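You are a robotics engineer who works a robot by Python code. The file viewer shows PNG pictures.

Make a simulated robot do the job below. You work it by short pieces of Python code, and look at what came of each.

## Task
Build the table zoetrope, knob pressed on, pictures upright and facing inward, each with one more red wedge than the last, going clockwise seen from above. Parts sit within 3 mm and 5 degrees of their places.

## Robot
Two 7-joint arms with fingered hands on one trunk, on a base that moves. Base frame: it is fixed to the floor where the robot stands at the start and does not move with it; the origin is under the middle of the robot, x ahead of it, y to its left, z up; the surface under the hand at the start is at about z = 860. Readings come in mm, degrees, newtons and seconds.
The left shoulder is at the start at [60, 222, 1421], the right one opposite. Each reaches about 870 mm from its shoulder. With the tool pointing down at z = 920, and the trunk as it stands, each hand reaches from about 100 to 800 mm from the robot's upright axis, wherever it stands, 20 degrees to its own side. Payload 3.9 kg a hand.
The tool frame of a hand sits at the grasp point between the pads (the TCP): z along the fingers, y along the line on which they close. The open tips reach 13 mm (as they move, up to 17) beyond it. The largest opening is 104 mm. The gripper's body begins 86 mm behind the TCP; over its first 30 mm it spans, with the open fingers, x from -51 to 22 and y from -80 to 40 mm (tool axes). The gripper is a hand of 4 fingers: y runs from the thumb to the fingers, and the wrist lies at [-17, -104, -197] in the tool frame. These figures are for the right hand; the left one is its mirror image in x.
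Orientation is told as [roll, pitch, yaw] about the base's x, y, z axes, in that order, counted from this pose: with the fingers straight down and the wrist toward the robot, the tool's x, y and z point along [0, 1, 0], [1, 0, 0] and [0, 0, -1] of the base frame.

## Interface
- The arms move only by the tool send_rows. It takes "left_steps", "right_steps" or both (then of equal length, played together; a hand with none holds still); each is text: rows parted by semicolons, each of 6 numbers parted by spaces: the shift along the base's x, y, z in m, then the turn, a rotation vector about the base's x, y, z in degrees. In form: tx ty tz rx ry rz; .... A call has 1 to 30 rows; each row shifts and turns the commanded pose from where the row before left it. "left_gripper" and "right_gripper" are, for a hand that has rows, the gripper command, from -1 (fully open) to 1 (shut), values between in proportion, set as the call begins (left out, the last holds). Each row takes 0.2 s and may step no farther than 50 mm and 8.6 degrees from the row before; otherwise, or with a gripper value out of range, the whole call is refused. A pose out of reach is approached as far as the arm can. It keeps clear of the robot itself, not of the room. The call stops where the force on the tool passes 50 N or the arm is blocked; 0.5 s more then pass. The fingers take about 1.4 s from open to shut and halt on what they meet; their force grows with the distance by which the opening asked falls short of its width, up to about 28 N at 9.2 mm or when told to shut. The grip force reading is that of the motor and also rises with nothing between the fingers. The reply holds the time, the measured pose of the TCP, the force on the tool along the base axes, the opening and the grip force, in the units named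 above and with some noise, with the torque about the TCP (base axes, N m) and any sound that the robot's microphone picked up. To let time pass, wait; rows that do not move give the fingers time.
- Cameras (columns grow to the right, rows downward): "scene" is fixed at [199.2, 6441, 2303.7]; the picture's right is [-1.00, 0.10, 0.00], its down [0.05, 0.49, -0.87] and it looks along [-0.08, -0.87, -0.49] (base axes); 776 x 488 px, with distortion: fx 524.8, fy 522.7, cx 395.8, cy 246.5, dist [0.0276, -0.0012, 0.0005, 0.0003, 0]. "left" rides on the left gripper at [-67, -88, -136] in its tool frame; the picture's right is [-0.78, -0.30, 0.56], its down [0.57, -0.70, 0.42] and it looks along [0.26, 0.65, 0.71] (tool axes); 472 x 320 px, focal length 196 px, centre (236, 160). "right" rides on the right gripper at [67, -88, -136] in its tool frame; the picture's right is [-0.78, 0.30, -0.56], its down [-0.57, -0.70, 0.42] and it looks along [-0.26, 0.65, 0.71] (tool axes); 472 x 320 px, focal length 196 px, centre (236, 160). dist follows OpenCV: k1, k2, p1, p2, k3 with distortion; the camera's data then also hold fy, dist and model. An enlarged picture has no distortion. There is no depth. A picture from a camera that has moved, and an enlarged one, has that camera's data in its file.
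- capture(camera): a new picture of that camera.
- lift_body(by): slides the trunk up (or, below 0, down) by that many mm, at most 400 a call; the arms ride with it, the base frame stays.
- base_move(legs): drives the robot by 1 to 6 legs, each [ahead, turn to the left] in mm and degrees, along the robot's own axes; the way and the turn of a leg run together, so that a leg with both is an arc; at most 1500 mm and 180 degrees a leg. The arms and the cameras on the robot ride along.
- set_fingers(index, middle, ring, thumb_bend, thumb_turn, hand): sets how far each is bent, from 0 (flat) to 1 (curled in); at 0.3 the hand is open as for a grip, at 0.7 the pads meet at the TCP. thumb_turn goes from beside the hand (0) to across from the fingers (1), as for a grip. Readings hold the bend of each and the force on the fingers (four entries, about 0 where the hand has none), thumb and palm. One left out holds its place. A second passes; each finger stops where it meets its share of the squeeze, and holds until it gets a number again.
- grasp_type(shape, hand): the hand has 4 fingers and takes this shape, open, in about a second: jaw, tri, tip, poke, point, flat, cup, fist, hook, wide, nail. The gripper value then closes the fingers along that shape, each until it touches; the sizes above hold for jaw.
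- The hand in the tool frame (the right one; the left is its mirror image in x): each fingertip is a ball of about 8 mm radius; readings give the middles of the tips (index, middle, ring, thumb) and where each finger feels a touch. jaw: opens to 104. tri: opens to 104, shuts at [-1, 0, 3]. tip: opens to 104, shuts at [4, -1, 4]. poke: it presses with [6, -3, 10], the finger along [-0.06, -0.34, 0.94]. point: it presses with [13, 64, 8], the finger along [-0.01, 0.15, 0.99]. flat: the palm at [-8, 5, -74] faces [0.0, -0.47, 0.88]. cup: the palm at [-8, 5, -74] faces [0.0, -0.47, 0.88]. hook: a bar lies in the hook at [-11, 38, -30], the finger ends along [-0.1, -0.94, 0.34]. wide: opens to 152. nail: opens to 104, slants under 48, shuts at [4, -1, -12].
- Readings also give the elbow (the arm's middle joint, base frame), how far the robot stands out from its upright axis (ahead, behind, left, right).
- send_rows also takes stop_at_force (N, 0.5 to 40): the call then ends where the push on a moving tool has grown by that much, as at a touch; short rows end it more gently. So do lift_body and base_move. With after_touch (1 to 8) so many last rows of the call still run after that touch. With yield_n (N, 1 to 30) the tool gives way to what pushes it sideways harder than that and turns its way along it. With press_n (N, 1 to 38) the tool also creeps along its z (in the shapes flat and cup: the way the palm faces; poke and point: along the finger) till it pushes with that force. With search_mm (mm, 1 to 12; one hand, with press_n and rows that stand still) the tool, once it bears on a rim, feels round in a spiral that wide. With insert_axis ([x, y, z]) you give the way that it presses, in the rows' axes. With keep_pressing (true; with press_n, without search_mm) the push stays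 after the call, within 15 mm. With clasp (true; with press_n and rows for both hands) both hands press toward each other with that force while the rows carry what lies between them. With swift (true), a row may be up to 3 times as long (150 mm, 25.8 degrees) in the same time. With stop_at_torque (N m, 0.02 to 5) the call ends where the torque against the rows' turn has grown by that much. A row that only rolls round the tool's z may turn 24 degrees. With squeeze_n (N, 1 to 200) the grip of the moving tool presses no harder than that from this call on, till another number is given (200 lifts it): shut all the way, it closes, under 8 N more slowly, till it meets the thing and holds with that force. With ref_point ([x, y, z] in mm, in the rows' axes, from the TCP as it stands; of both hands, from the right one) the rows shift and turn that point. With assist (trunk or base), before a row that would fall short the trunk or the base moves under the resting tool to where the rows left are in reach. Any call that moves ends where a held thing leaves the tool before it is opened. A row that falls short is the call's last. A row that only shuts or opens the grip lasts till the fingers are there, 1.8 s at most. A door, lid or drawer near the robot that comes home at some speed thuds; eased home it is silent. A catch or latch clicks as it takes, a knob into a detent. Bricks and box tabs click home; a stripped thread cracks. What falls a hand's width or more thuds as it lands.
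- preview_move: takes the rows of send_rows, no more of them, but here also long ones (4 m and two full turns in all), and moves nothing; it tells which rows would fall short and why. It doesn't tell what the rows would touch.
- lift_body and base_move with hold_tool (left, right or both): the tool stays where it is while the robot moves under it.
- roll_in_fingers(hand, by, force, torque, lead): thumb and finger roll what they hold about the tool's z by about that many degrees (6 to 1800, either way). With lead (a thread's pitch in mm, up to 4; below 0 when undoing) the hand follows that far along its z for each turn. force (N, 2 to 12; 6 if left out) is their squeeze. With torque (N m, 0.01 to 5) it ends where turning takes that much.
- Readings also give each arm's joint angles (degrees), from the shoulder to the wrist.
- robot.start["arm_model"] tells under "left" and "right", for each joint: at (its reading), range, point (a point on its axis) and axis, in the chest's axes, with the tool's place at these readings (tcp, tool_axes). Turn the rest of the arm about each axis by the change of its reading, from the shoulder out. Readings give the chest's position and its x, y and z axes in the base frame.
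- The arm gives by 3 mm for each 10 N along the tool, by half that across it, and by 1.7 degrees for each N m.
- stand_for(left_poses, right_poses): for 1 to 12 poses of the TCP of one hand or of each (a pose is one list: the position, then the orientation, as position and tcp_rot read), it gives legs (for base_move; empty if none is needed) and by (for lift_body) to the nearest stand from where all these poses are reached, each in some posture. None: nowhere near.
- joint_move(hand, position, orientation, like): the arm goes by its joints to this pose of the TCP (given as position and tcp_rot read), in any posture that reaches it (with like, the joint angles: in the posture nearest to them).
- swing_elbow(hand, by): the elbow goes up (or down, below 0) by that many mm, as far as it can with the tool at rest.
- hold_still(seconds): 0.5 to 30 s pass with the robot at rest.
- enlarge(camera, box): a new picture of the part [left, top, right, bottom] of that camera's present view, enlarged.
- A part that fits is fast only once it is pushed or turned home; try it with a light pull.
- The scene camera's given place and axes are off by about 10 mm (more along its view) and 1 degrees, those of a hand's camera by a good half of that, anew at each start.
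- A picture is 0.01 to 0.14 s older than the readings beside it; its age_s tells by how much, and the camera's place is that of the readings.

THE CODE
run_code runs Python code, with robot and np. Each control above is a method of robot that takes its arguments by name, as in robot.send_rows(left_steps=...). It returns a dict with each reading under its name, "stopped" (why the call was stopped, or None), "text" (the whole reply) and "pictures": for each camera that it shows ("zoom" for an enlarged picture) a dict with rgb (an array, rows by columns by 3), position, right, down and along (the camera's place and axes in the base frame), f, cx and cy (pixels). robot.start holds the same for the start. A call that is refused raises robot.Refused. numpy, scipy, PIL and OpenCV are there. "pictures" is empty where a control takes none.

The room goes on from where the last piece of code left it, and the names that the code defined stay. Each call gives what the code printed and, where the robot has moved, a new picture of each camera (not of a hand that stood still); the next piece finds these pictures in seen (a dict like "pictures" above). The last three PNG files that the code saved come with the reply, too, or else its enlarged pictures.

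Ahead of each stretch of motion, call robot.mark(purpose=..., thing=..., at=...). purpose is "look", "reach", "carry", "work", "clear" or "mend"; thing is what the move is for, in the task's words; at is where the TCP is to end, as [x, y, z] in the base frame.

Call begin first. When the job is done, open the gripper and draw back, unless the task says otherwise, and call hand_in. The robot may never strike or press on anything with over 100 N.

Request:
begin()

```text
The code runs in /workdir/runs/start0.
t: 0.0
left_position: [427.5, 268.0, 1231.3]
left_tcp_rot: [0.1, 0.0, 0.0]
left_force: [-0.2, 0.0, -0.2]
left_ft_torque: [-0.02, 0.02, 0.05]
left_opening: 103.8
left_grip_force: 0.0
left_shape: jaw
left_bend: [0.3, 0.3, 0.3, 0.3, 0.98]
left_finger forces: [0.0, 0.0, 0.1, 0.1, 0.1, 0.0]
left_fingertips: [[-12.5, 59.2, 2.6], [11.1, 60.3, 4.6], [35.6, 59.6, 0.5], [-0.4, -60.0, 1.1]]
left_joint angles: [-27.6, 97.8, 30.3, 131.2, -106.0, 58.4, -135.4]
left_elbow: [69.6, 508.4, 1465.9]
right_position: [481.9, -104.8, 1235.2]
right_tcp_rot: [0.0, 0.0, 0.0]
right_force: [0.4, -0.2, -0.4]
right_ft_torque: [0.04, 0.01, 0.02]
right_opening: 103.5
right_grip_force: 0.1
right_shape: jaw
right_bend: [0.3, 0.3, 0.3, 0.3, 0.98]
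right_finger forces: [0.0, 0.0, 0.0, 0.1, 0.1, 0.0]
right_fingertips: [[12.3, 58.8, 2.5], [-12.3, 59.2, 3.9], [-35.2, 58.6, 0.3], [0.7, -60.2, 1.0]]
right_joint angles: [32.4, 39.7, -16.5, 127.0, -146.2, 105.8, -136.8]
right_elbow: [248.9, -385.8, 1249.6]
trunk travel left (down, up): [-872.0, 68.0]
robot x, y, heading: [1.7, -0.7, -0.2]
stands out: [560.0, 235.0, 582.0, 459.0]
chest position: [0.6, 0.9, 1419.1]
chest axes: [[1.0, 0.0, -0.0001], [0.0, 1.0, -0.0001], [0.0001, 0.0001, 1.0]]
at 0 s; pictures: scene, right, left
```

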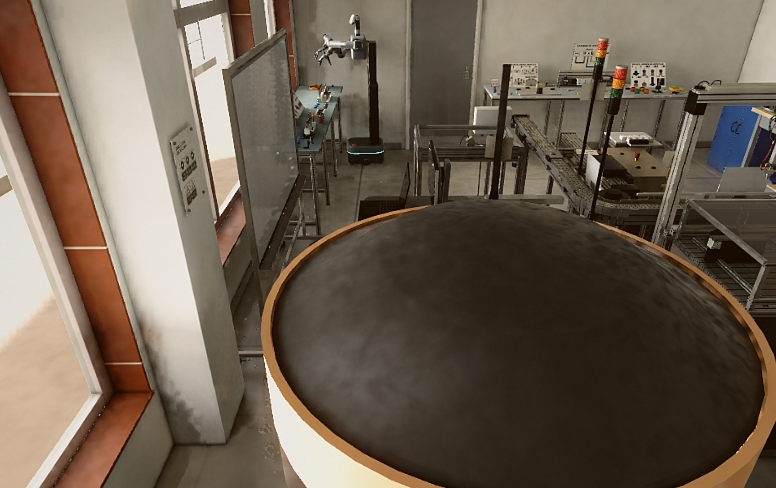

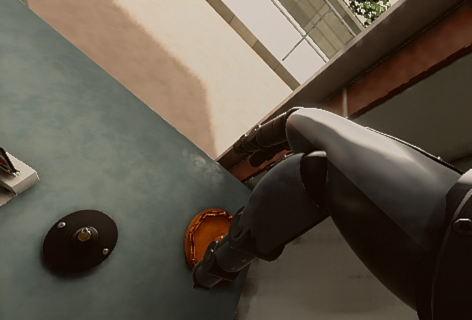

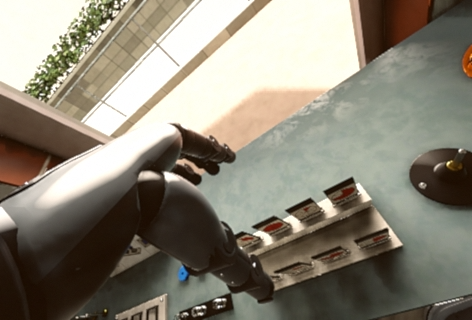

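```python
from PIL import Image
import json
print(robot.start.keys())
for k,v in robot.start['pictures'].items():
    print(k,{a:(b if a!='rgb' else b.shape) for a,b in v.items()})
print(robot.start['arm_model'])
r=robot.enlarge(camera='scene',box=[280,60,380,170])
Image.fromarray(r['pictures']['zoom']['rgb']).save('a.png')
print({a:(b if a!='rgb' else b.shape) for a,b in r['pictures']['zoom'].items()})
r=robot.enlarge(camera='right',box=[0,140,270,320])
Image.fromarray(r['pictures']['zoom']['rgb']).save('b.png')
print({a:(b if a!='rgb' else b.shape) for a,b in r['pictures']['zoom'].items()})
r=robot.enlarge(camera='left',box=[220,150,472,320])
Image.fromarray(r['pictures']['zoom']['rgb']).save('c.png')
```

```text
dict_keys(['stopped', 'text', 't', 'left_position', 'left_tcp_rot', 'left_force', 'left_ft_torque', 'left_opening', 'left_grip_force', 'left_shape', 'left_bend', 'left_finger forces', 'left_fingertips', 'left_joint angles', 'left_elbow', 'right_position', 'right_tcp_rot', 'right_force', 'right_ft_torque', 'right_opening', 'right_grip_force', 'right_shape', 'right_bend', 'right_finger forces', 'right_fingertips', 'right_joint angles', 'right_elbow', 'trunk travel left (down, up)', 'robot x, y, heading', 'stands out', 'chest position', 'chest axes', 'pictures', 'arm_model'])
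scene {'position': array([ 199.2, 6441. , 2303.7]), 'right': array([-0.9953,  0.0971,  0.    ]), 'down': array([ 0.0475,  0.4872, -0.872 ]), 'along': array([-0.0847, -0.8679, -0.4895]), 'f': 524.8, 'cx': 395.8, 'cy': 246.5, 'fy': 522.7, 'dist': array([ 0.0276, -0.0012,  0.0005,  0.0003,  0.    ]), 'model': 'radial', 'age_s': 0.105, 'rgb': (488, 776, 3)}
right {'position': array([ 395.7,  -37.5, 1370.8]), 'right': array([ 0.2973, -0.7753,  0.5574]), 'down': array([-0.7004, -0.5738, -0.4245]), 'along': array([ 0.6489, -0.2643, -0.7136]), 'f': 196.0, 'cx': 236.0, 'cy': 160.0, 'age_s': 0.053, 'rgb': (320, 472, 3)}
left {'position': array([ 339.8,  200.4, 1367.1]), 'right': array([-0.2976, -0.7754, -0.557 ]), 'down': array([-0.7012,  0.5735, -0.4238]), 'along': array([ 0.648 ,  0.2645, -0.7143]), 'f': 196.0, 'cx': 236.0, 'cy': 160.0, 'age_s': 0.048, 'rgb': (320, 472, 3)}
{'left': {'at': [-27.58, 97.8, 30.26, 131.22, -106.0, 58.42, -135.37], 'range': [[-66.0, 170.0], [-23.0, 147.0], [-147.0, 147.0], [2.0, 144.0], [-164.0, 164.0], [-115.0, 115.0], [-172.0, 172.0]], 'point': [[69.8, 153.4, 0.1], [60.3, 222.3, 2.3], [53.7, 307.7, 15.6], [68.1, 509.1, 48.6], [173.1, 467.2, 47.5], [323.6, 284.5, 9.0], [356.7, 284.5, -34.9]], 'axis': [[0.0, -0.9553, -0.2956], [0.8864, 0.1369, -0.4422], [0.0755, -0.9853, -0.1535], [0.0522, 0.1577, -0.9861], [-0.7988, 0.5992, 0.0535], [0.5617, 0.7111, 0.4229], [-0.6018, 0.0003, 0.7987]], 'slides': [False, False, False, False, False, False, False], 'tcp': [428.1, 267.7, -187.5], 'tool_axes': [[0.0009, 1.0, 0.0003], [1.0, -0.0009, -0.0001], [-0.0001, 0.0003, -1.0]]}, 'right': {'at': [32.39, 39.67, -16.54, 126.98, -146.2, 105.83, -136.79], 'range': [[-66.0, 170.0], [-23.0, 147.0], [-147.0, 147.0], [2.0, 144.0], [-164.0, 164.0], [-115.0, 115.0], [-172.0,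 172.0]], 'point': [[69.8, -153.6, 0.1], [80.8, -222.2, 3.1], [123.7, -273.9, -51.7], [249.8, -383.3, -170.1], [320.3, -318.9, -109.5], [378.2, -121.4, 13.5], [411.4, -121.4, -30.4]], 'axis': [[0.0, -0.9554, 0.2955], [-0.8444, -0.1582, -0.5118], [0.495, -0.5959, -0.6324], [0.0439, -0.7097, 0.7031], [0.3955, 0.6587, 0.6401], [-0.5468, 0.7288, -0.4121], [0.6021, 0.0003, -0.7984]], 'slides': [False, False, False, False, False, False, False], 'tcp': [482.8, -104.6, -183.0], 'tool_axes': [[-0.0002, 1.0, 0.0001], [1.0, 0.0002, 0.0003], [0.0003, 0.0001, -1.0]]}}
{'position': array([ 199.2, 6441. , 2303.7]), 'right': array([-0.9953,  0.0971,  0.    ]), 'down': array([ 0.0475,  0.4872, -0.872 ]), 'along': array([-0.0847, -0.8679, -0.4895]), 'f': 2326.2, 'cx': 679.1, 'cy': 827.4, 'age_s': 0.105, 'rgb': (487, 776, 3)}
{'position': array([ 395.7,  -37.5, 1370.8]), 'right': array([ 0.2973, -0.7753,  0.5574]), 'down': array([-0.7004, -0.5738, -0.4245]), 'along': array([ 0.6489, -0.2643, -0.7136]), 'f': 342.6, 'cx': 412.6, 'cy': 40.3, 'age_s': 0.053, 'rgb': (320, 472, 3)}
at 0 s; pictures: a.png, b.png, c.png
```

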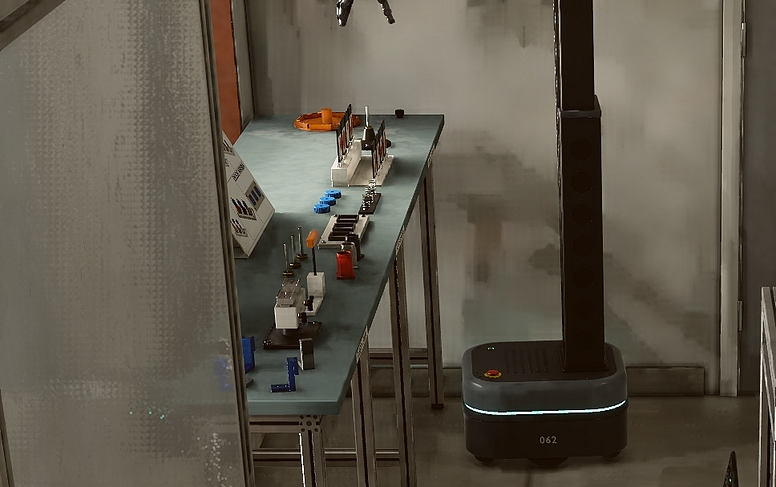

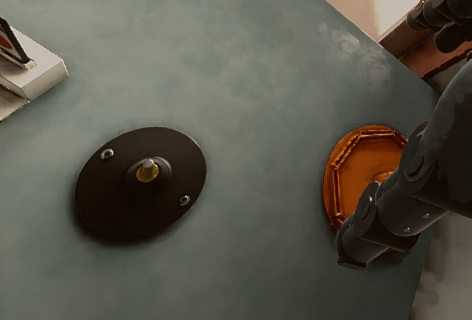

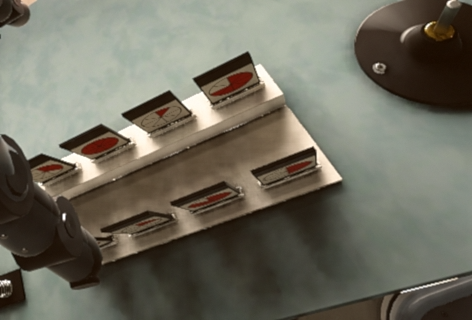

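```python
def zoom(cam,box,fn=None,scale=2):
    r=robot.enlarge(camera=cam,box=box)
    p=r['pictures']['zoom']
    if fn:
        im=Image.fromarray(p['rgb'])
        im.resize((im.width*scale,im.height*scale),Image.LANCZOS).save(fn)
    return p
zs=zoom('scene',[290,78,350,116],'a.png')
print({a:(b if a!='rgb' else b.shape) for a,b in zs.items()})
zr=zoom('right',[160,190,280,300],'b.png')
print({a:(b if a!='rgb' else b.shape) for a,b in zr.items()})
zr2=zoom('right',[25,195,145,285],'c.png')
```

```text
{'position': array([ 199.2, 6441. , 2303.7]), 'right': array([-0.9953,  0.0971,  0.    ]), 'down': array([ 0.0475,  0.4872, -0.872 ]), 'along': array([-0.0847, -0.8679, -0.4895]), 'f': 6725.5, 'cx': 1357.5, 'cy': 2162.6, 'age_s': 0.105, 'rgb': (487, 776, 3)}
{'position': array([ 395.7,  -37.5, 1370.8]), 'right': array([ 0.2973, -0.7753,  0.5574]), 'down': array([-0.7004, -0.5738, -0.4245]), 'along': array([ 0.6489, -0.2643, -0.7136]), 'f': 570.2, 'cx': 282.5, 'cy': -87.3, 'age_s': 0.053, 'rgb': (320, 472, 3)}
at 0 s; pictures: a.png, b.png, c.png
```

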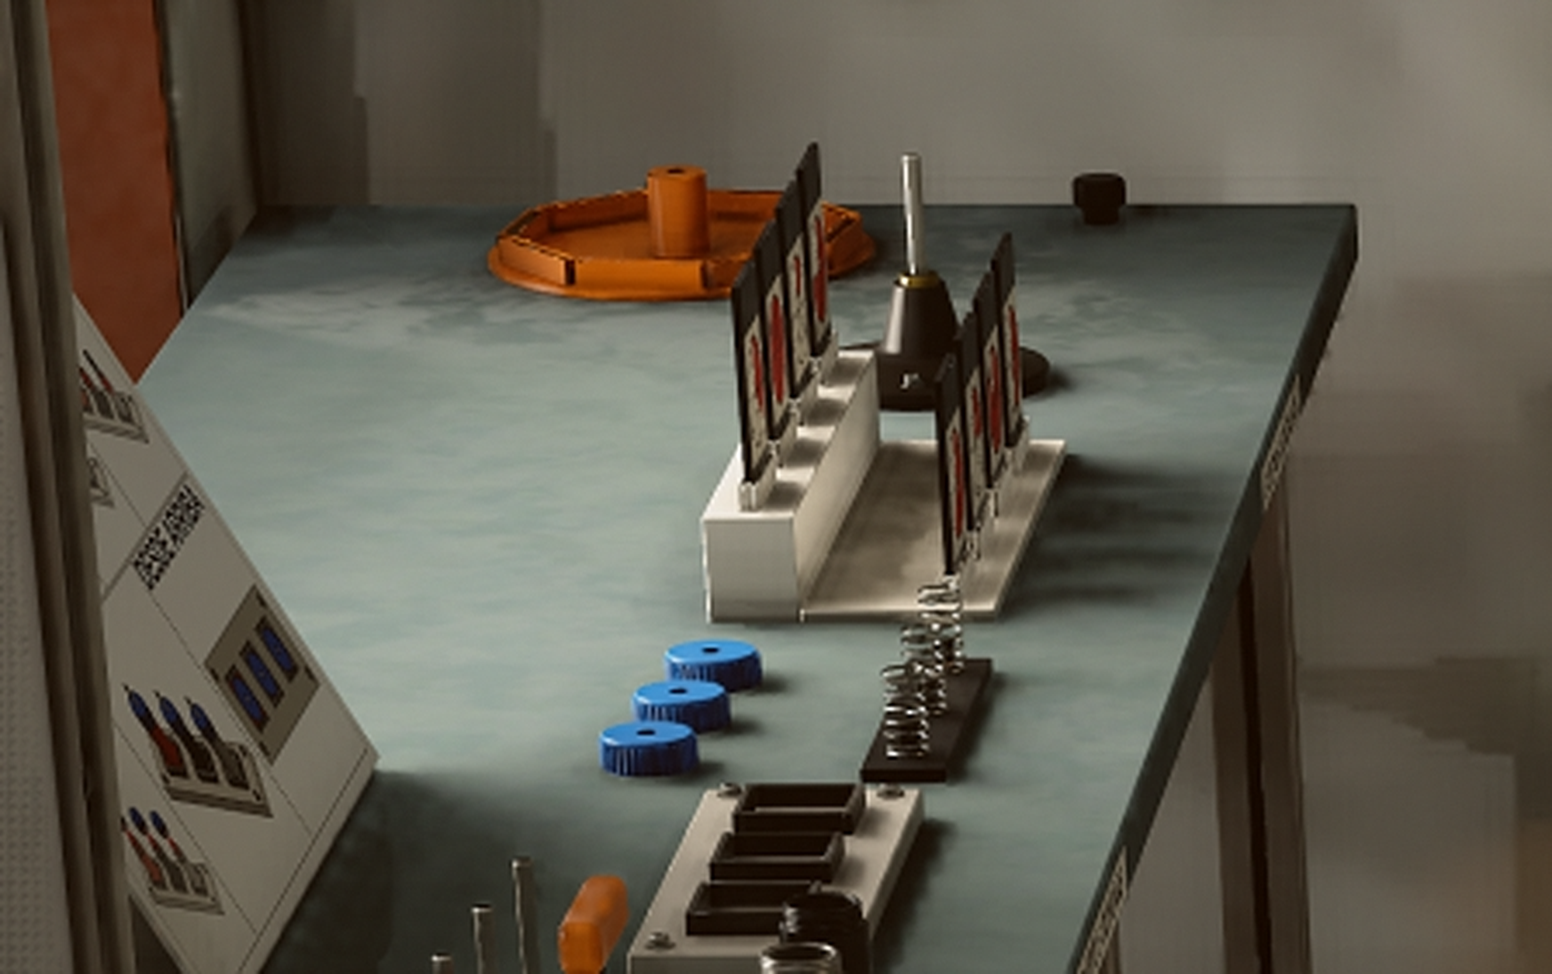

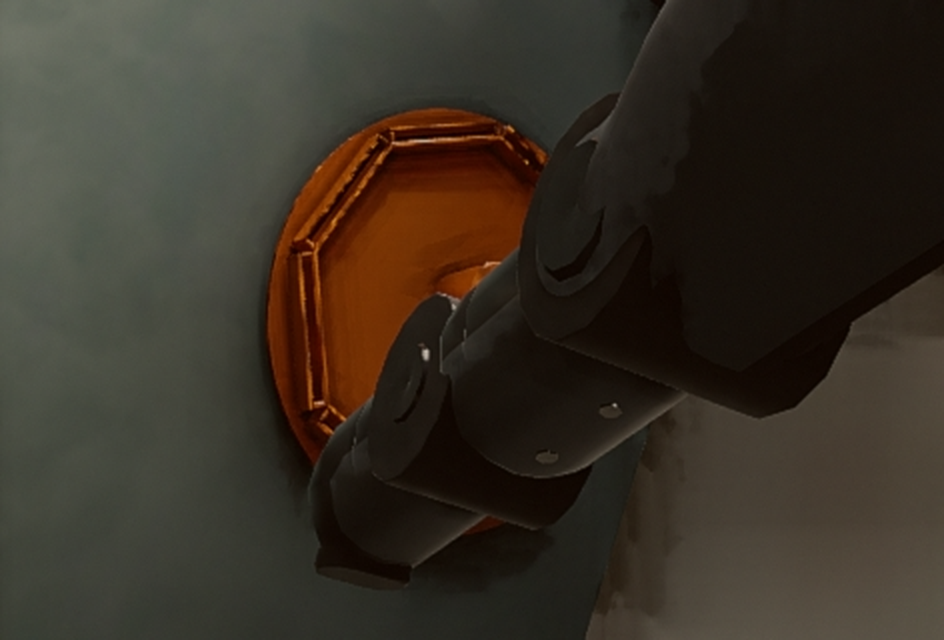

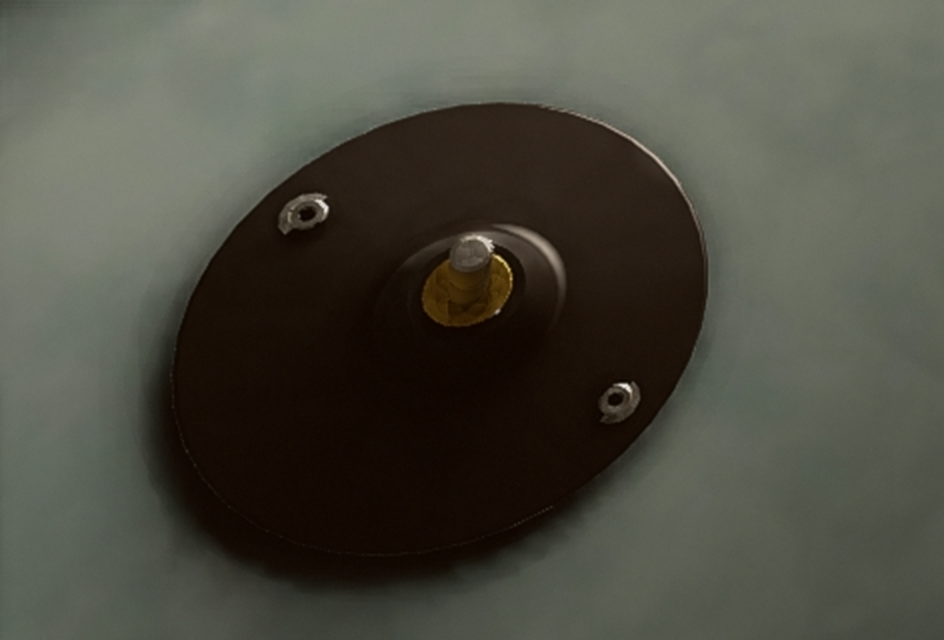

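```python
zs1=zoom('scene',[307,81,336,99],'a.png')
zl=zoom('left',[230,200,400,310],'b.png',3)
zl2=zoom('left',[310,165,400,225],'c.png')
```

```text
at 0 s; pictures: a.png, b.png, c.png
```

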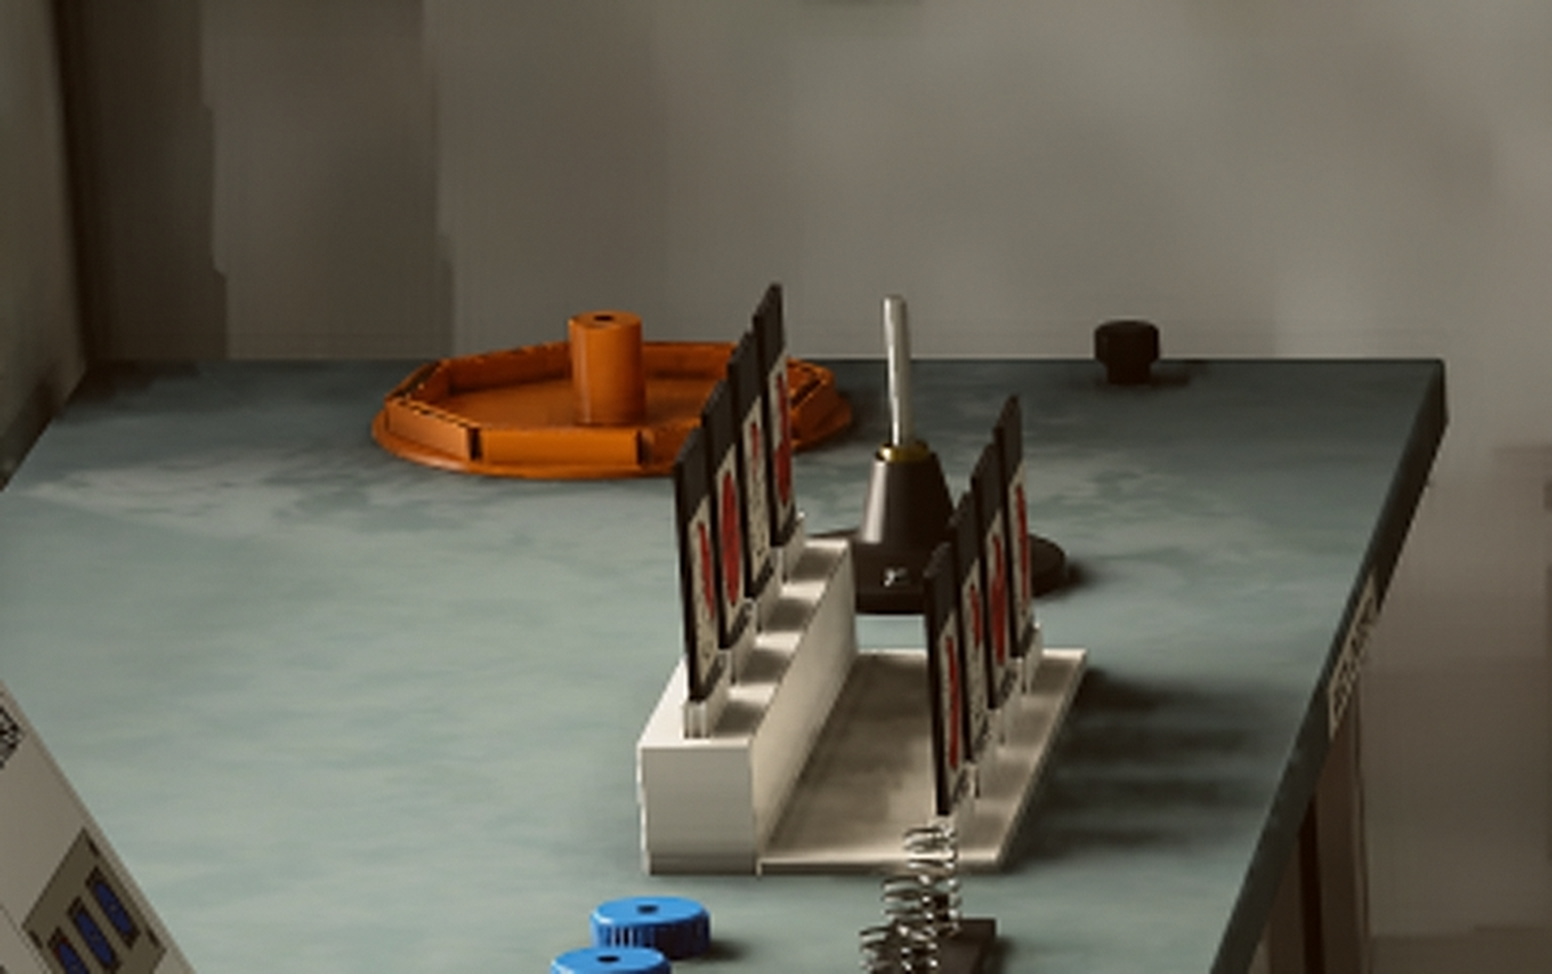

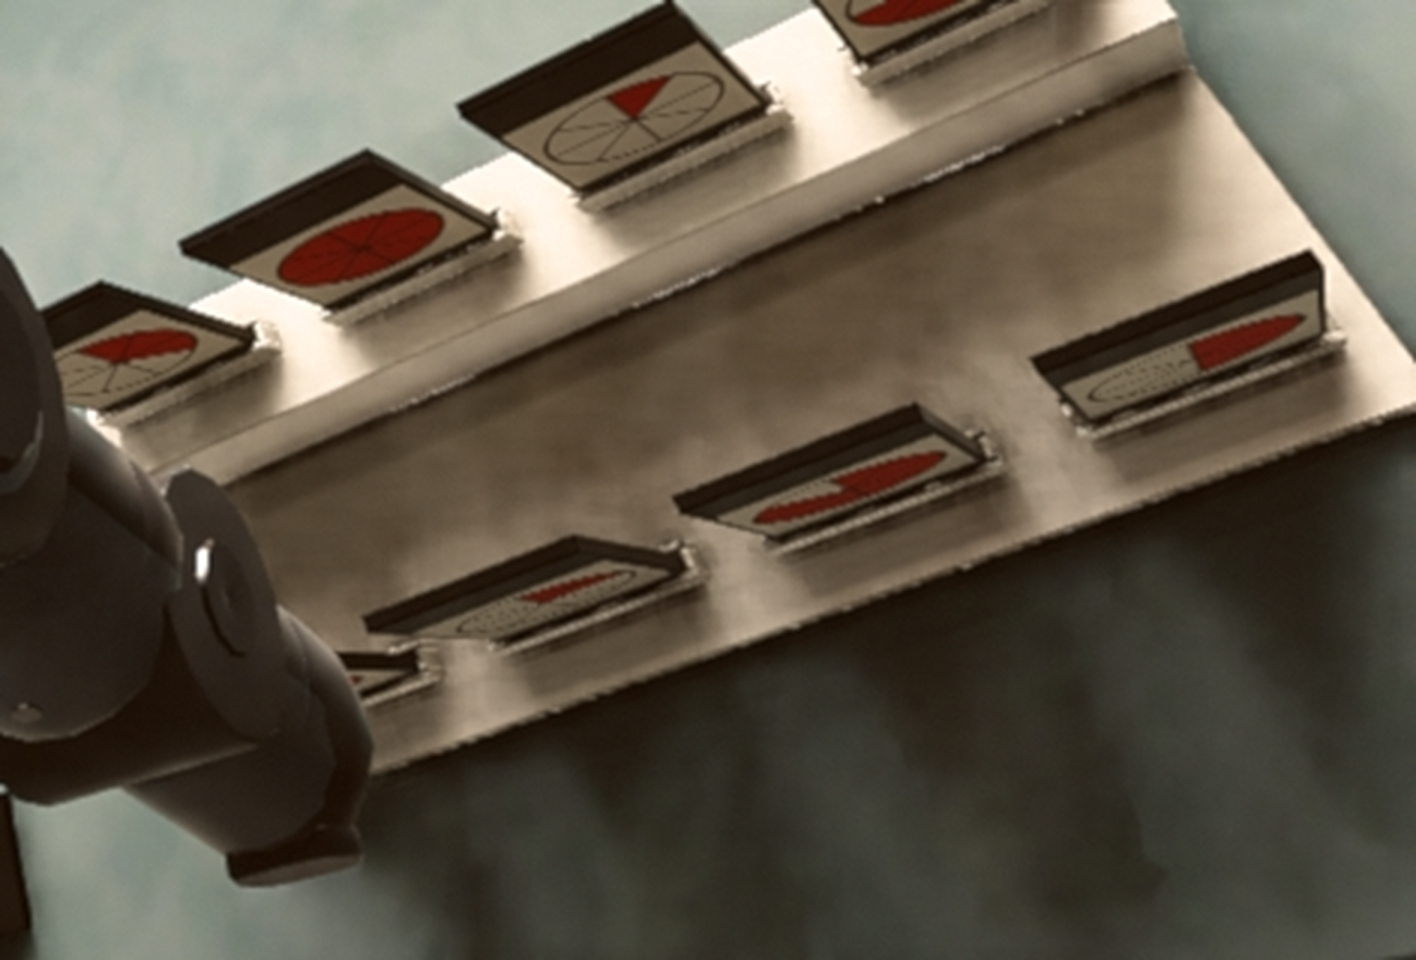

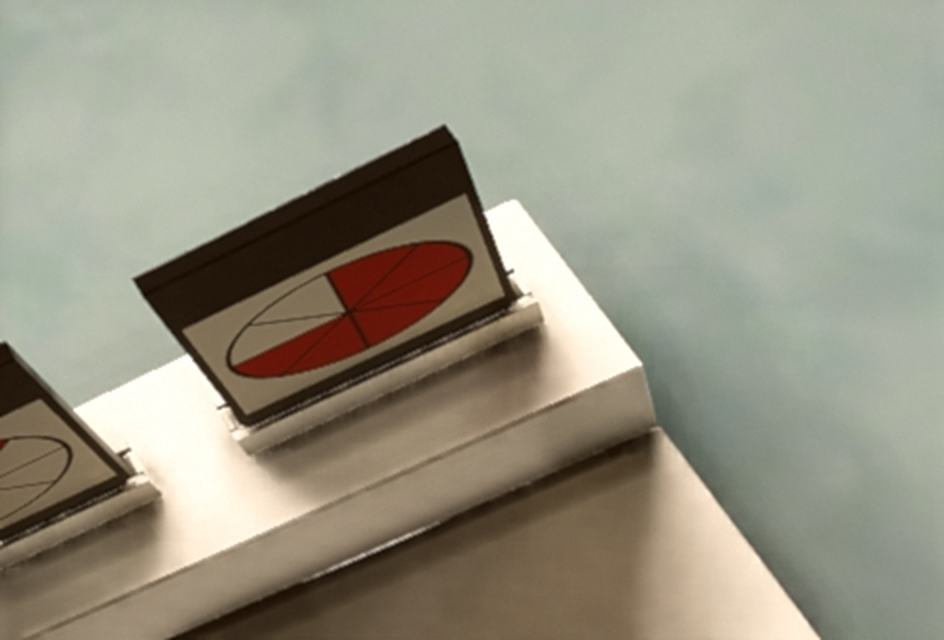

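```python
import cv2
from scipy.spatial.transform import Rotation as Rot
from scipy.optimize import least_squares
np.set_printoptions(precision=2,suppress=True,linewidth=160)
def ray(p,u,v):
    d=p['along']+p['right']*(u-p['cx'])/p['f']+p['down']*(v-p['cy'])/p.get('fy',p['f'])
    return np.array(p['position'],float),d/np.linalg.norm(d)
def onz(p,u,v,z):
    o,d=ray(p,u,v); return o+d*(z-o[2])/d[2]
def proj(p,X):
    X=np.atleast_2d(X)-p['position']
    w=X@p['along']
    return np.stack([p['cx']+p['f']*(X@p['right'])/w,p['cy']+p.get('fy',p['f'])*(X@p['down'])/w],1)
def tri(rays):
    A=np.zeros((3,3));b=np.zeros(3)
    for o,d in rays:
        M=np.eye(3)-np.outer(d,d);A+=M;b+=M@o
    X=np.linalg.solve(A,b)
    return X,[np.linalg.norm(np.cross(X-o,d)) for o,d in rays]
zl3=zoom('left',[392,135,472,215],'a.png')
zl4=zoom('left',[230,210,310,290],'b.png')
zr3=zoom('right',[0,135,80,215],'c.png')
for z in (zl3,zl4,zr3): print(z['f'],z['cx'],z['cy'])
```

```text
784.0 -472.0 100.0
784.0 100.0 -200.0
784.0 944.0 100.0
at 0 s; pictures: a.png, b.png, c.png
```

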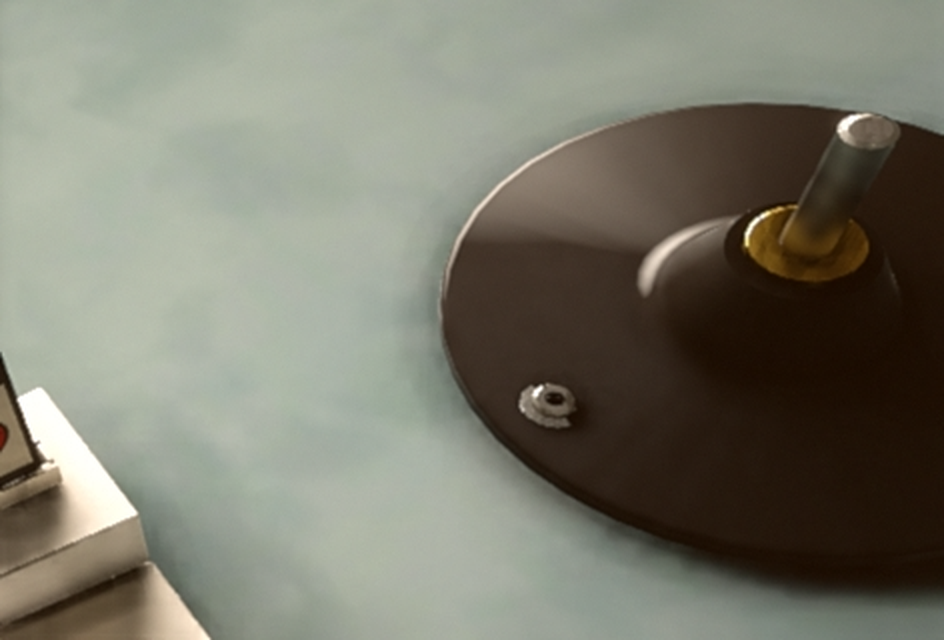

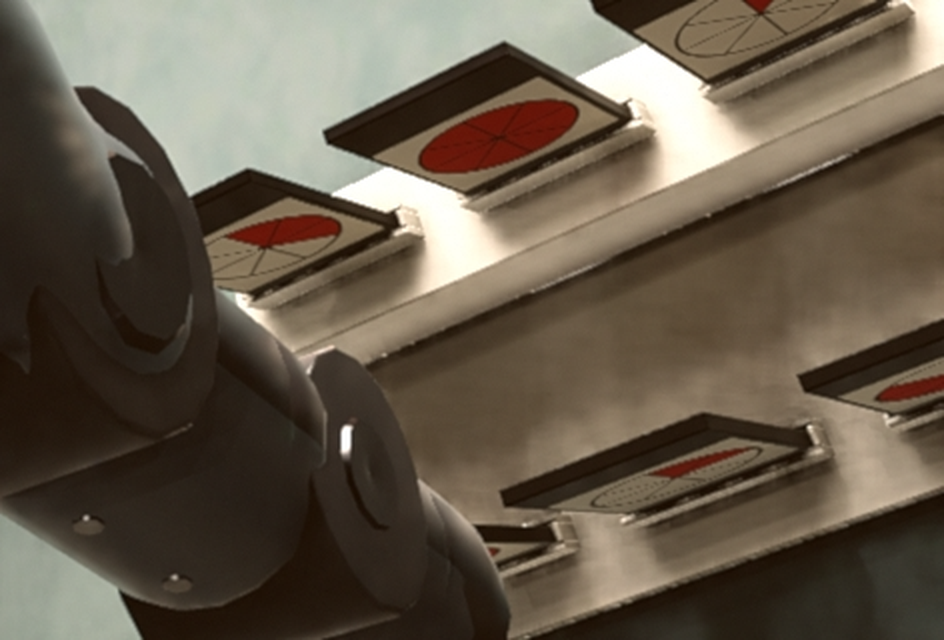

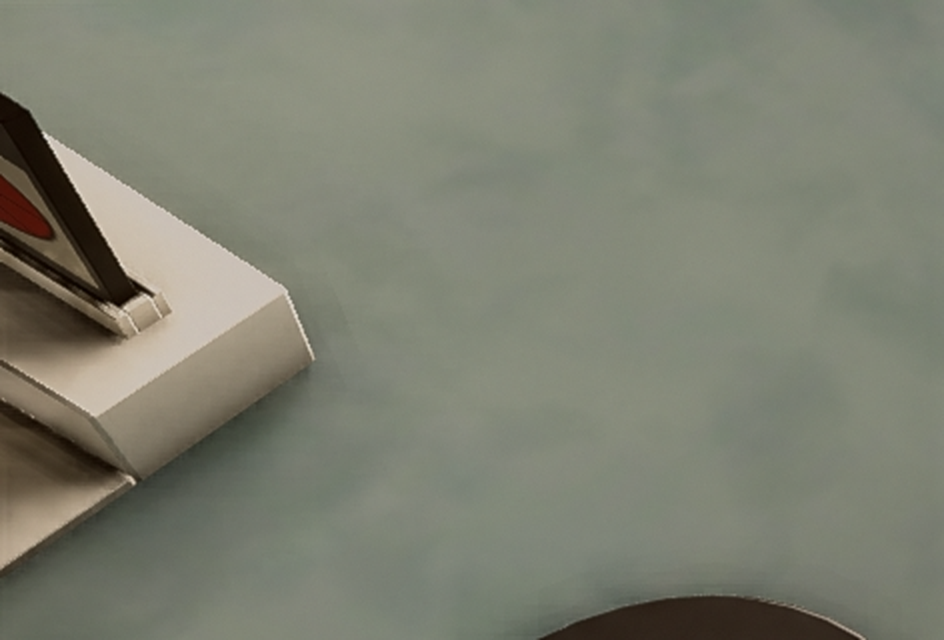

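```python
def R2(p,u,v,s=2): return ray(p,u/s,v/s)
for n,a,b in [('spindle top',(zl3,868,131),(zr2,470,253)),('washer',(zl3,806,243),(zr2,467,290)),('screw',(zl3,554,399),(zr2,306,214)),
 ('rack far top',(zl2,515,200),(zr3,287,291)),('rack near top',(zl2,643,364),(zr3,97,415)),('rack step bottom',(zl2,657,428),(zr3,135,481)),('card6 top far',(zl2,445,125),(zr3,30,110))]:
    X,e=tri([R2(*a),R2(*b)]); print(n,X,np.round(e,1))
# scene camera: offset by spindle top
Xs,_=tri([R2(zl3,868,131),R2(zr2,470,253)])
print('scene proj of spindle',proj(zs1,Xs)*2,zs1['f'])
```

```text
spindle top [444.89   1.98 961.52] [3.6 3.6]
washer [444.33   1.94 908.87] [3.7 3.7]
screw [447.78  48.01 874.14] [3.8 3.8]
rack far top [500.21 137.36 904.82] [4.1 4.1]
rack near top [461.84 140.31 906.16] [4.3 4.3]
rack step bottom [460.48 140.87 863.51] [3.9 3.9]
card6 top far [484.53 150.51 998.82] [4. 4.]
scene proj of spindle [[802.08 231.79]] 8300.7
at 0 s; pictures: none, as the robot has not moved
```

```python
def rotcam(p,R):
    q=dict(p)
    for k in('right','down','along'): q[k]=R@p[k]
    return q
o,d=R2(zs1,894,298); t=Xs-o; t/=np.linalg.norm(t)
Rs=Rot.align_vectors([t],[d])[0].as_matrix()
S1=rotcam(zs1,Rs); S0=rotcam(zs,Rs)
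def ony(p,u,v,y):
    o,d=ray(p,u,v); return o+d*(y-o[1])/d[1]
print('washer',ony(S1,903/2,455/2,2),'base front bottom',onz(S1,900/2,613/2,860))
# drum via right camera
for uv in [(440,108),(268,320),(300,455),(330,160),(545,150),(480,531)]:
    print('rim',onz(zr,uv[0]/2,uv[1]/2,864))
P=np.array([onz(zr,u/2,v/2,864) for u,v in [(440,108),(268,320),(300,455),(332,160),(545,150),(480,531),(285,222),(500,118)]])
def circ(P):
    A=np.c_[2*P[:,:2],np.ones(len(P))];s=np.linalg.lstsq(A,(P[:,:2]**2).sum(1),rcond=None)[0]
    return s[:2],np.sqrt(s[2]+s[0]**2+s[1]**2)
print(circ(P))
for uv in [(390,135),(505,130),(303,245),(320,412)]:
    print('oct',onz(zr,uv[0]/2,uv[1]/2,876))
yc=circ(P)[0][1]
for n,uv in dict(hubtop=(604,318),hubL=(569,320),hubR=(640,320),hubbot=(611,415),rimL=(372,428),rimR=(855,410)).items():
    print(n,ony(S1,uv[0]/2,uv[1]/2,yc))
print('knob foot',onz(S1,1129/2,378/2,860))
yk=onz(S1,1129/2,378/2,860)[1]
for n,uv in dict(top=(1126,326),L=(1094,335),R=(1159,335),headbot=(1128,355),fL=(1106,378),fR=(1151,378)).items():
    print(n,ony(S1,uv[0]/2,uv[1]/2,yk))
print('table corner',onz(S1,1442/2,360/2,860))
# cards from left camera
for n,uv in dict(c6R=(445,125),c6L=(135,280),c6Rn=(456,137),c6Ln=(143,293)).items(): print(n,onz(zl2,uv[0]/2,uv[1]/2,998))
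for n,uv in dict(c1R=(672,2),c1L=(458,106),c8R=(367,150),c8L=(180,245),c3R=(101,282)).items(): print(n,onz(zl,uv[0]/3,uv[1]/3,998))
for n,uv in dict(c4R=(1310,251),c4L=(1030,359),c7R=(917,403),c7L=(674,497),c2R=(576,535),c2L=(364,617)).items(): print(n,onz(zl,uv[0]/3,uv[1]/3,958))
print('card6 top scene',ony(S1,776/2,284/2,150),'card4 top',ony(S1,1013/2,396/2,150))
```

```text
washer [445.35   2.   903.72] base front bottom [447.79  67.67 860.  ]
rim [ 650.71 -222.68  864.  ]
rim [ 525.79 -188.75  864.  ]
rim [ 486.54 -226.08  864.  ]
rim [ 598.91 -182.62  864.  ]
rim [ 662.44 -286.05  864.  ]
rim [ 491.99 -317.11  864.  ]
(array([ 570.75, -269.86]), np.float64(93.06766092235742))
oct [ 619.26 -200.44  876.  ]
oct [ 653.52 -255.21  876.  ]
oct [ 555.81 -184.92  876.  ]
oct [ 501.44 -222.34  876.  ]
hubtop [ 568.3  -269.86  899.59]
hubL [ 581.92 -269.86  899.11]
hubR [ 554.41 -269.86  898.53]
hubbot [ 568.35 -269.86  862.44]
rimL [ 661.49 -269.86  859.46]
rimR [ 473.3  -269.86  862.32]
knob foot [ 367.13 -327.6   860.  ]
top [ 367.11 -327.6   880.13]
L [ 379.9  -327.6   876.92]
R [ 354.34 -327.6   876.38]
headbot [ 366.99 -327.6   868.91]
fL [ 376.18 -327.6   860.19]
fR [ 358.47 -327.6   859.82]
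table corner [ 243.49 -348.04  860.  ]
c6R [480.68 149.83 998.  ]
c6L [484.94 204.74 998.  ]
c6Rn [478.04 149.81 998.  ]
c6Ln [482.26 204.94 998.  ]
c1R [486.3  229.41 998.  ]
c1L [491.14 283.83 998.  ]
c8R [493.39 308.55 998.  ]
c8L [497.3  363.18 998.  ]
c3R [499.76 387.42 998.  ]
c4R [395.86 157.17 958.  ]
c4L [400.51 211.98 958.  ]
c7R [402.47 235.89 958.  ]
c7L [407.11 291.13 958.  ]
c2R [409.1  315.05 958.  ]
c2L [413.75 370.43 958.  ]
card6 top scene [481.84 150.   998.28] card4 top [398.1 150.  956.3]
at 0 s; pictures: none, as the robot has not moved
```

```python
last=robot.start
R0=np.array([[0,1,0],[1,0,0],[0,0,-1.]]).T
def Rtool(rpy): return Rot.from_euler('xyz',rpy,degrees=True).as_matrix()@R0
def fmt(rows): return '; '.join(' '.join(f'{v:.5f}' for v in r) for r in rows)
C=np.array([445,2.])
for hand,card in (('left',(490,256,990)),('right',(490,256,990))):
    p0=np.array(last[hand+'_position'])
    for phi in [0,45,90,135,180,-45,-90,-135,-180]:
        t=np.r_[C+78*np.array([np.cos(np.radians(phi)),np.sin(np.radians(phi))]),1030]
        c=np.array(card)+[0,0,60]
        n=6
        rows=[np.r_[(c-p0)/1000,0,0,-5]]+[np.r_[(t-c)/1000/n,0,0,(phi+5)/n]]*n+[np.r_[0,0,-.04,0,0,0]]
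        try:
            r=robot.preview_move(**{hand+'_steps':fmt(rows)})
            print(hand,phi,r['text'][:400].replace('\n',' | '))
        except Exception as e: print(hand,phi,'EXC',e)
```

```text
left 0 every row is in reach | left fingertips at the last pose, as now bent (base frame): [[583.0, -10.0, 987.0], [584.0, 13.0, 986.0], [584.0, 37.0, 990.0], [464.0, 2.0, 989.0]]
left 45 every row is in reach | left fingertips at the last pose, as now bent (base frame): [[551.0, 90.0, 987.0], [536.0, 107.0, 986.0], [519.0, 124.0, 990.0], [458.0, 15.0, 989.0]]
left 90 every row is in reach | left fingertips at the last pose, as now bent (base frame): [[458.0, 139.0, 987.0], [435.0, 140.0, 986.0], [411.0, 140.0, 990.0], [446.0, 20.0, 989.0]]
left 135 every row is in reach | left fingertips at the last pose, as now bent (base frame): [[357.0, 107.0, 987.0], [340.0, 92.0, 986.0], [323.0, 75.0, 990.0], [433.0, 15.0, 989.0]]
left 180 every row is in reach | left fingertips at the last pose, as now bent (base frame): [[309.0, 14.0, 987.0], [308.0, -9.0, 986.0], [308.0, -33.0, 990.0], [428.0, 2.0, 989.0]]
left -45 every row is in reach | left fingertips at the last pose, as now bent (base frame): [[534.0, -103.0, 987.0], [551.0, -88.0, 986.0], [568.0, -71.0, 990.0], [459.0, -11.0, 989.0]]
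left -90 left hand would fall short: row 5 (row 5: joint 7 at its end (1 is at the shoulder); short by 5.0 mm and 1.0 degrees; another posture of the arm reaches the last pose; with assist the robot looks for a place from which the rows are in reach) | left fingertips at the last pose, as now bent (base frame): [[434.0, -135.0, 987.0], [457.0, -136.0, 986.0], [481.0, -136.0, 990.0], [446.0, -16.0, 989.0]]
left -135 every row is in reach | left fingertips at the last pose, as now bent (base frame): [[340.0, -86.0, 987.0], [356.0, -103.0, 986.0], [373.0, -120.0, 990.0], [433.0, -11.0, 989.0]]
left -180 left hand would fall short: row 3, 7, 8 (row 3: joint 7 at its end (1 is at the shoulder); short by 45.0 mm and 28.0 degrees; another posture of the arm reaches the last pose; with assist the robot looks for a place from which the rows are in reach) | left fingertips at the last pose, as now bent (base frame): [[309.0, 14.0, 987.0], [308.0, -9.0, 986.0], [308.0, -33.0, 990.0], [428.0, 2.0, 989.0]]
right 0 right hand would fall short: row 1 (row 1: the arm would meet the other arm; short by 40.0 mm and 0.0 degrees; another posture of the arm reaches the last pose; with assist the robot looks for a place from which the rows are in reach) | right fingertips at the last pose, as now bent (base frame): [[583.0, 15.0, 988.0], [584.0, -8.0, 987.0], [583.0, -32.0, 991.0], [464.0, 3.0, 990.0]]
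right 45 right hand would fall short: row 1 (row 1: the arm would meet the other arm; short by 40.0 mm and 0.0 degrees; another posture of the arm reaches the last pose; with assist the robot looks for a place from which the rows are in reach) | right fingertips at the last pose, as now bent (base frame): [[534.0, 108.0, 988.0], [551.0, 92.0, 987.0], [568.0, 75.0, 991.0], [459.0, 15.0, 990.0]]
right 90 right hand would fall short: row 1, 2, 6, 7, 8 (row 1: the arm would meet the other arm; short by 40.0 mm and 0.0 degrees; another posture of the arm reaches the last pose; with assist the robot looks for a place from which the rows are in reach) | right fingertips at the last pose, as now bent (base frame): [[434.0, 140.0, 988.0], [457.0, 141.0, 987.0], [481.0, 140.0, 991.0], [446.0, 21.0, 990.0]]
right 135 right hand would fall short: row 1, 2, 5, 6, 7, 8 (row 1: the arm would meet the other arm; short by 40.0 mm and 0.0 degrees; another posture of the arm reaches the last pose; with assist the robot looks for a place from which the rows are in reach) | right fingertips at the last pose, as now bent (base frame): [[341.0, 91.0, 988.0], [356.0, 108.0, 987.0], [374.0, 124.0, 991.0], [433.0, 15.0, 990.0]
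right 180 right hand would fall short: row 1, 2, 4, 5, 6, 7, 8 (row 1: the arm would meet the other arm; short by 40.0 mm and 0.0 degrees; another posture of the arm reaches the last pose; with assist the robot looks for a place from which the rows are in reach) | right fingertips at the last pose, as now bent (base frame): [[309.0, -9.0, 988.0], [308.0, 14.0, 987.0], [309.0, 38.0, 991.0], [428.0, 3.0, 990.0]
right -45 right hand would fall short: row 1, 2 (row 1: the arm would meet the other arm; short by 40.0 mm and 0.0 degrees; another posture of the arm reaches the last pose; with assist the robot looks for a place from which the rows are in reach) | right fingertips at the last pose, as now bent (base frame): [[551.0, -86.0, 988.0], [536.0, -103.0, 987.0], [518.0, -119.0, 991.0], [459.0, -10.0, 990.0]]
right -90 right hand would fall short: row 1, 2 (row 1: the arm would meet the other arm; short by 40.0 mm and 0.0 degrees; another posture of the arm reaches the last pose; with assist the robot looks for a place from which the rows are in reach) | right fingertips at the last pose, as now bent (base frame): [[458.0, -134.0, 988.0], [435.0, -135.0, 987.0], [411.0, -134.0, 991.0], [446.0, -15.0, 990.0]]
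right -135 right hand would fall short: row 1, 2, 3, 4, 5 (row 1: the arm would meet the other arm; short by 40.0 mm and 0.0 degrees; another posture of the arm reaches the last pose; with assist the robot looks for a place from which the rows are in reach) | right fingertips at the last pose, as now bent (base frame): [[358.0, -103.0, 988.0], [341.0, -87.0, 987.0], [324.0, -70.0, 991.0], [433.0, -10.0, 990.0]
right -180 right hand would fall short: row 1, 2, 3, 4, 5, 6, 7, 8 (row 1: the arm would meet the other arm; short by 40.0 mm and 0.0 degrees; another posture of the arm reaches the last pose; with assist the robot looks for a place from which the rows are in reach) | right fingertips at the last pose, as now bent (base frame): [[309.0, -9.0, 988.0], [308.0, 14.0, 987.0], [309.0, 38.0, 991.0], [428.0, 3.0, 990
at 0 s; pictures: scene
```

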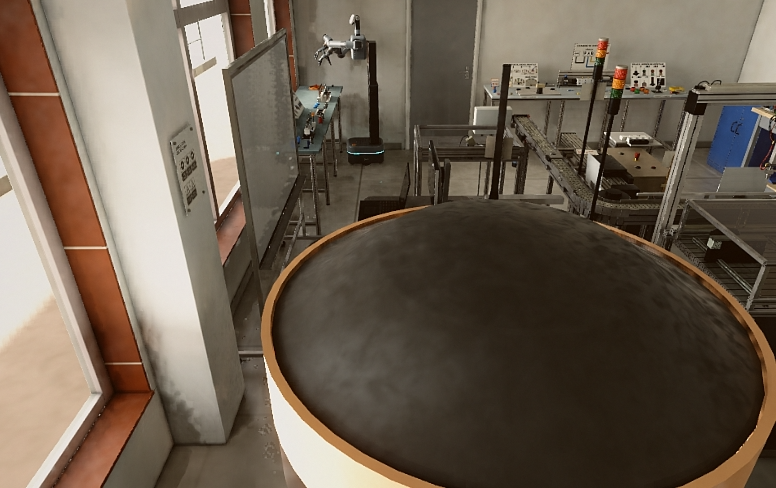

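```python
hand='left'
p0=np.array(last[hand+'_position'])
for card in [(490,256,990),(405,263,950)]:
  for phi in [-56,-67.5,-78,202.5,225,247.5,270,292.5]:
    t=np.r_[C+78*np.array([np.cos(np.radians(phi)),np.sin(np.radians(phi))]),1100]
    c=np.array(card)
    n=8
    rows=[np.r_[(c-p0)/1000,0,0,-5],np.r_[0,0,(1100-c[2])/1000,0,0,0]]+[np.r_[(t[:2]-c[:2])/1000/n,0,0,0,(phi+5)/n]]*n+[np.r_[0,0,-.11,0,0,0]]
    r=robot.preview_move(**{hand+'_steps':fmt(rows)})
    print(hand,phi,r['text'][:300].split('\n')[0])
print(r.keys())
```

```text
left -56 every row is in reach
left -67.5 left hand would fall short: row 10, 11 (row 10: joint 7 at its end (1 is at the shoulder); short by 26.0 mm and 5.0 degrees; another posture of the arm reaches the last pose; with assist the robot looks for a place from which the rows are in reach)
left -78 left hand would fall short: row 9, 10, 11 (row 9: joint 7 at its end (1 is at the shoulder); short by 38.0 mm and 9.0 degrees; another posture of the arm reaches the last pose; with assist the robot looks for a place from which the rows are in reach)
left 202.5 every row is in reach
left 225 every row is in reach
left 247.5 every row is in reach
left 270 every row is in reach
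left 292.5 every row is in reach
left -56 every row is in reach
left -67.5 left hand would fall short: row 10, 11 (row 10: joint 7 at its end (1 is at the shoulder); short by 24.0 mm and 4.0 degrees; another posture of the arm reaches the last pose; with assist the robot looks for a place from which the rows are in reach)
left -78 left hand would fall short: row 9, 10, 11 (row 9: joint 7 at its end (1 is at the shoulder); short by 25.0 mm and 6.0 degrees; another posture of the arm reaches the last pose; with assist the robot looks for a place from which the rows are in reach)
left 202.5 every row is in reach
left 225 every row is in reach
left 247.5 every row is in reach
left 270 every row is in reach
left 292.5 every row is in reach
dict_keys(['stopped', 'text', 'every row is in reach', 'left fingertips at the last pose, as now bent (base frame)', 'pictures'])
at 0 s; pictures: scene
```

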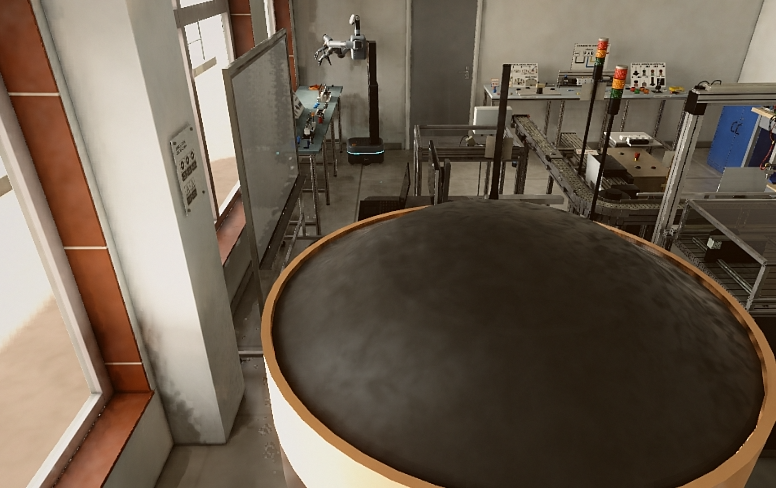

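```python
cmd={h:[np.array(robot.start[h+'_position'],float),Rot.from_euler('xyz',robot.start[h+'_tcp_rot'],degrees=True)] for h in('left','right')}
log=[]
def yawR(y): return Rot.from_euler('z',y,degrees=True)
def show(r,h):
    print('t',r.get('t'),'stopped',r['stopped'])
    for k in('position','tcp_rot','force','ft_torque','opening','grip_force','finger forces','fingertips','joint angles','elbow'):
        print(' ',k,r.get(h+'_'+k))
    extra=[l for l in r['text'].split('\n') if not any(l.startswith(s) for s in('left_','right_','t:','trunk','robot x','stands','chest'))]
    if extra: print(' ',extra)
def path_rows(h,wps,vmax=42,wmax=8.0,ease=True):
    """wps: list of (xyz,yaw deg, unwrapped). Smooth-speed rows along the polyline."""
    P=[cmd[h][0]]+[np.array(w[0],float) for w in wps]
    Y=[cmdyaw[h]]+[w[1] for w in wps]
    s=[0]
    for i in range(1,len(P)): s.append(s[-1]+max(np.linalg.norm(P[i]-P[i-1])/vmax,abs(Y[i]-Y[i-1])/wmax,1e-6))
    S=s[-1]
    if ease:
        n=int(np.ceil(S+1.0)); w=np.ones(n)
        if n>=3: w[0]=w[-1]=0.5
    else:
        n=max(1,int(np.ceil(S))); w=np.ones(n)
    u=np.r_[0,np.cumsum(w)]/w.sum()*S
    Q=np.stack([np.interp(u,s,[p[k] for p in P]) for k in range(3)],1); YY=np.interp(u,s,Y)
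    return [np.r_[(Q[i+1]-Q[i])/1000,0,0,YY[i+1]-YY[i]] for i in range(n)]
cmdyaw={'left':0.,'right':0.}
def send(h,rows,grip=None,quiet=False,**kw):
    global last
    a={h+'_steps':fmt(rows)}
    if grip is not None: a[h+'_gripper']=float(grip)
    r=robot.send_rows(**a,**kw); last=r; log.append(r)
    T=np.sum(rows,0)
    cmd[h][0]=cmd[h][0]+T[:3]*1000; cmdyaw[h]+=T[5]
    if r['stopped'] or 'press_n' in kw or 'yield_n' in kw:
        cmd[h][0]=np.array(r[h+'_position'],float)
        y=r[h+'_tcp_rot'][2]; cmdyaw[h]=y+360*np.round((cmdyaw[h]-y)/360)
    if not quiet: show(r,h)
    return r
def go(h,wps,grip=None,vmax=42,wmax=8.0,ease=True,**kw):
    rows=path_rows(h,wps,vmax,wmax,ease)
    while len(rows)>30:
        r=send(h,rows[:30],grip,quiet=True,**kw); rows=rows[30:]; grip=None
        if r['stopped']: show(r,h); return r
    return send(h,rows,grip,**kw)
def gval(mm): return 1-2*mm/104
def pose(r,h): return np.array(r[h+'_position'],float),Rtool(r[h+'_tcp_rot'])
robot.mark(purpose='reach',thing='drum',at=[570,-270,885])
r=robot.grasp_type(shape='tri',hand='right'); show(r,'right')
r=go('right',[((560,-262,1010),-15)],grip=gval(62))
V1=r
```

```text
t 0.9 stopped None
  position [481.9, -104.8, 1235.2]
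  tcp_rot [0.0, 0.0, 0.0]
  force [0.5, -0.5, 0.0]
  ft_torque [0.03, 0.04, 0.03]
  opening 103.7
  grip_force 0.1
  finger forces [0.1, 0.0, 0.0, 0.0, 0.0, 0.0]
  fingertips [[12.3, 58.8, 2.5], [-12.3, 59.2, 3.9], [-30.1, -7.1, -51.4], [0.7, -60.2, 1.0]]
  joint angles [32.4, 39.7, -16.5, 127.0, -146.2, 105.8, -136.8]
  elbow [248.9, -385.8, 1249.6]
t 1.8 stopped stopped in row 2 (right hand): the arm was blocked (forearm on something outside); the commanded pose is now the measured one
  position [487.0, -110.2, 1225.2]
  tcp_rot [0.0, 0.0, -0.6]
  force [0.9, -0.1, -0.7]
  ft_torque [0.06, 0.0, 0.0]
  opening 66.8
  grip_force 2.9
  finger forces [0.1, 0.1, 0.0, 0.0, 0.0, 0.0]
  fingertips [[11.2, 41.7, 4.0], [-10.7, 40.2, 3.3], [-30.2, -6.4, -54.2], [0.0, -41.0, 3.3]]
  joint angles [31.6, 42.1, -17.6, 126.4, -145.3, 103.3, -135.4]
  elbow [244.8, -393.2, 1251.5]
  ["right joints allow a turn about the tool's z of: [310.0, -40.0]", 'the right forearm leant on something, up to 23 N', 'stops so far: 1', 'stopped in row 2 (right hand): the arm was blocked (forearm on something outside); the commanded pose is now the measured one']
at 2 s; pictures: scene, right
```

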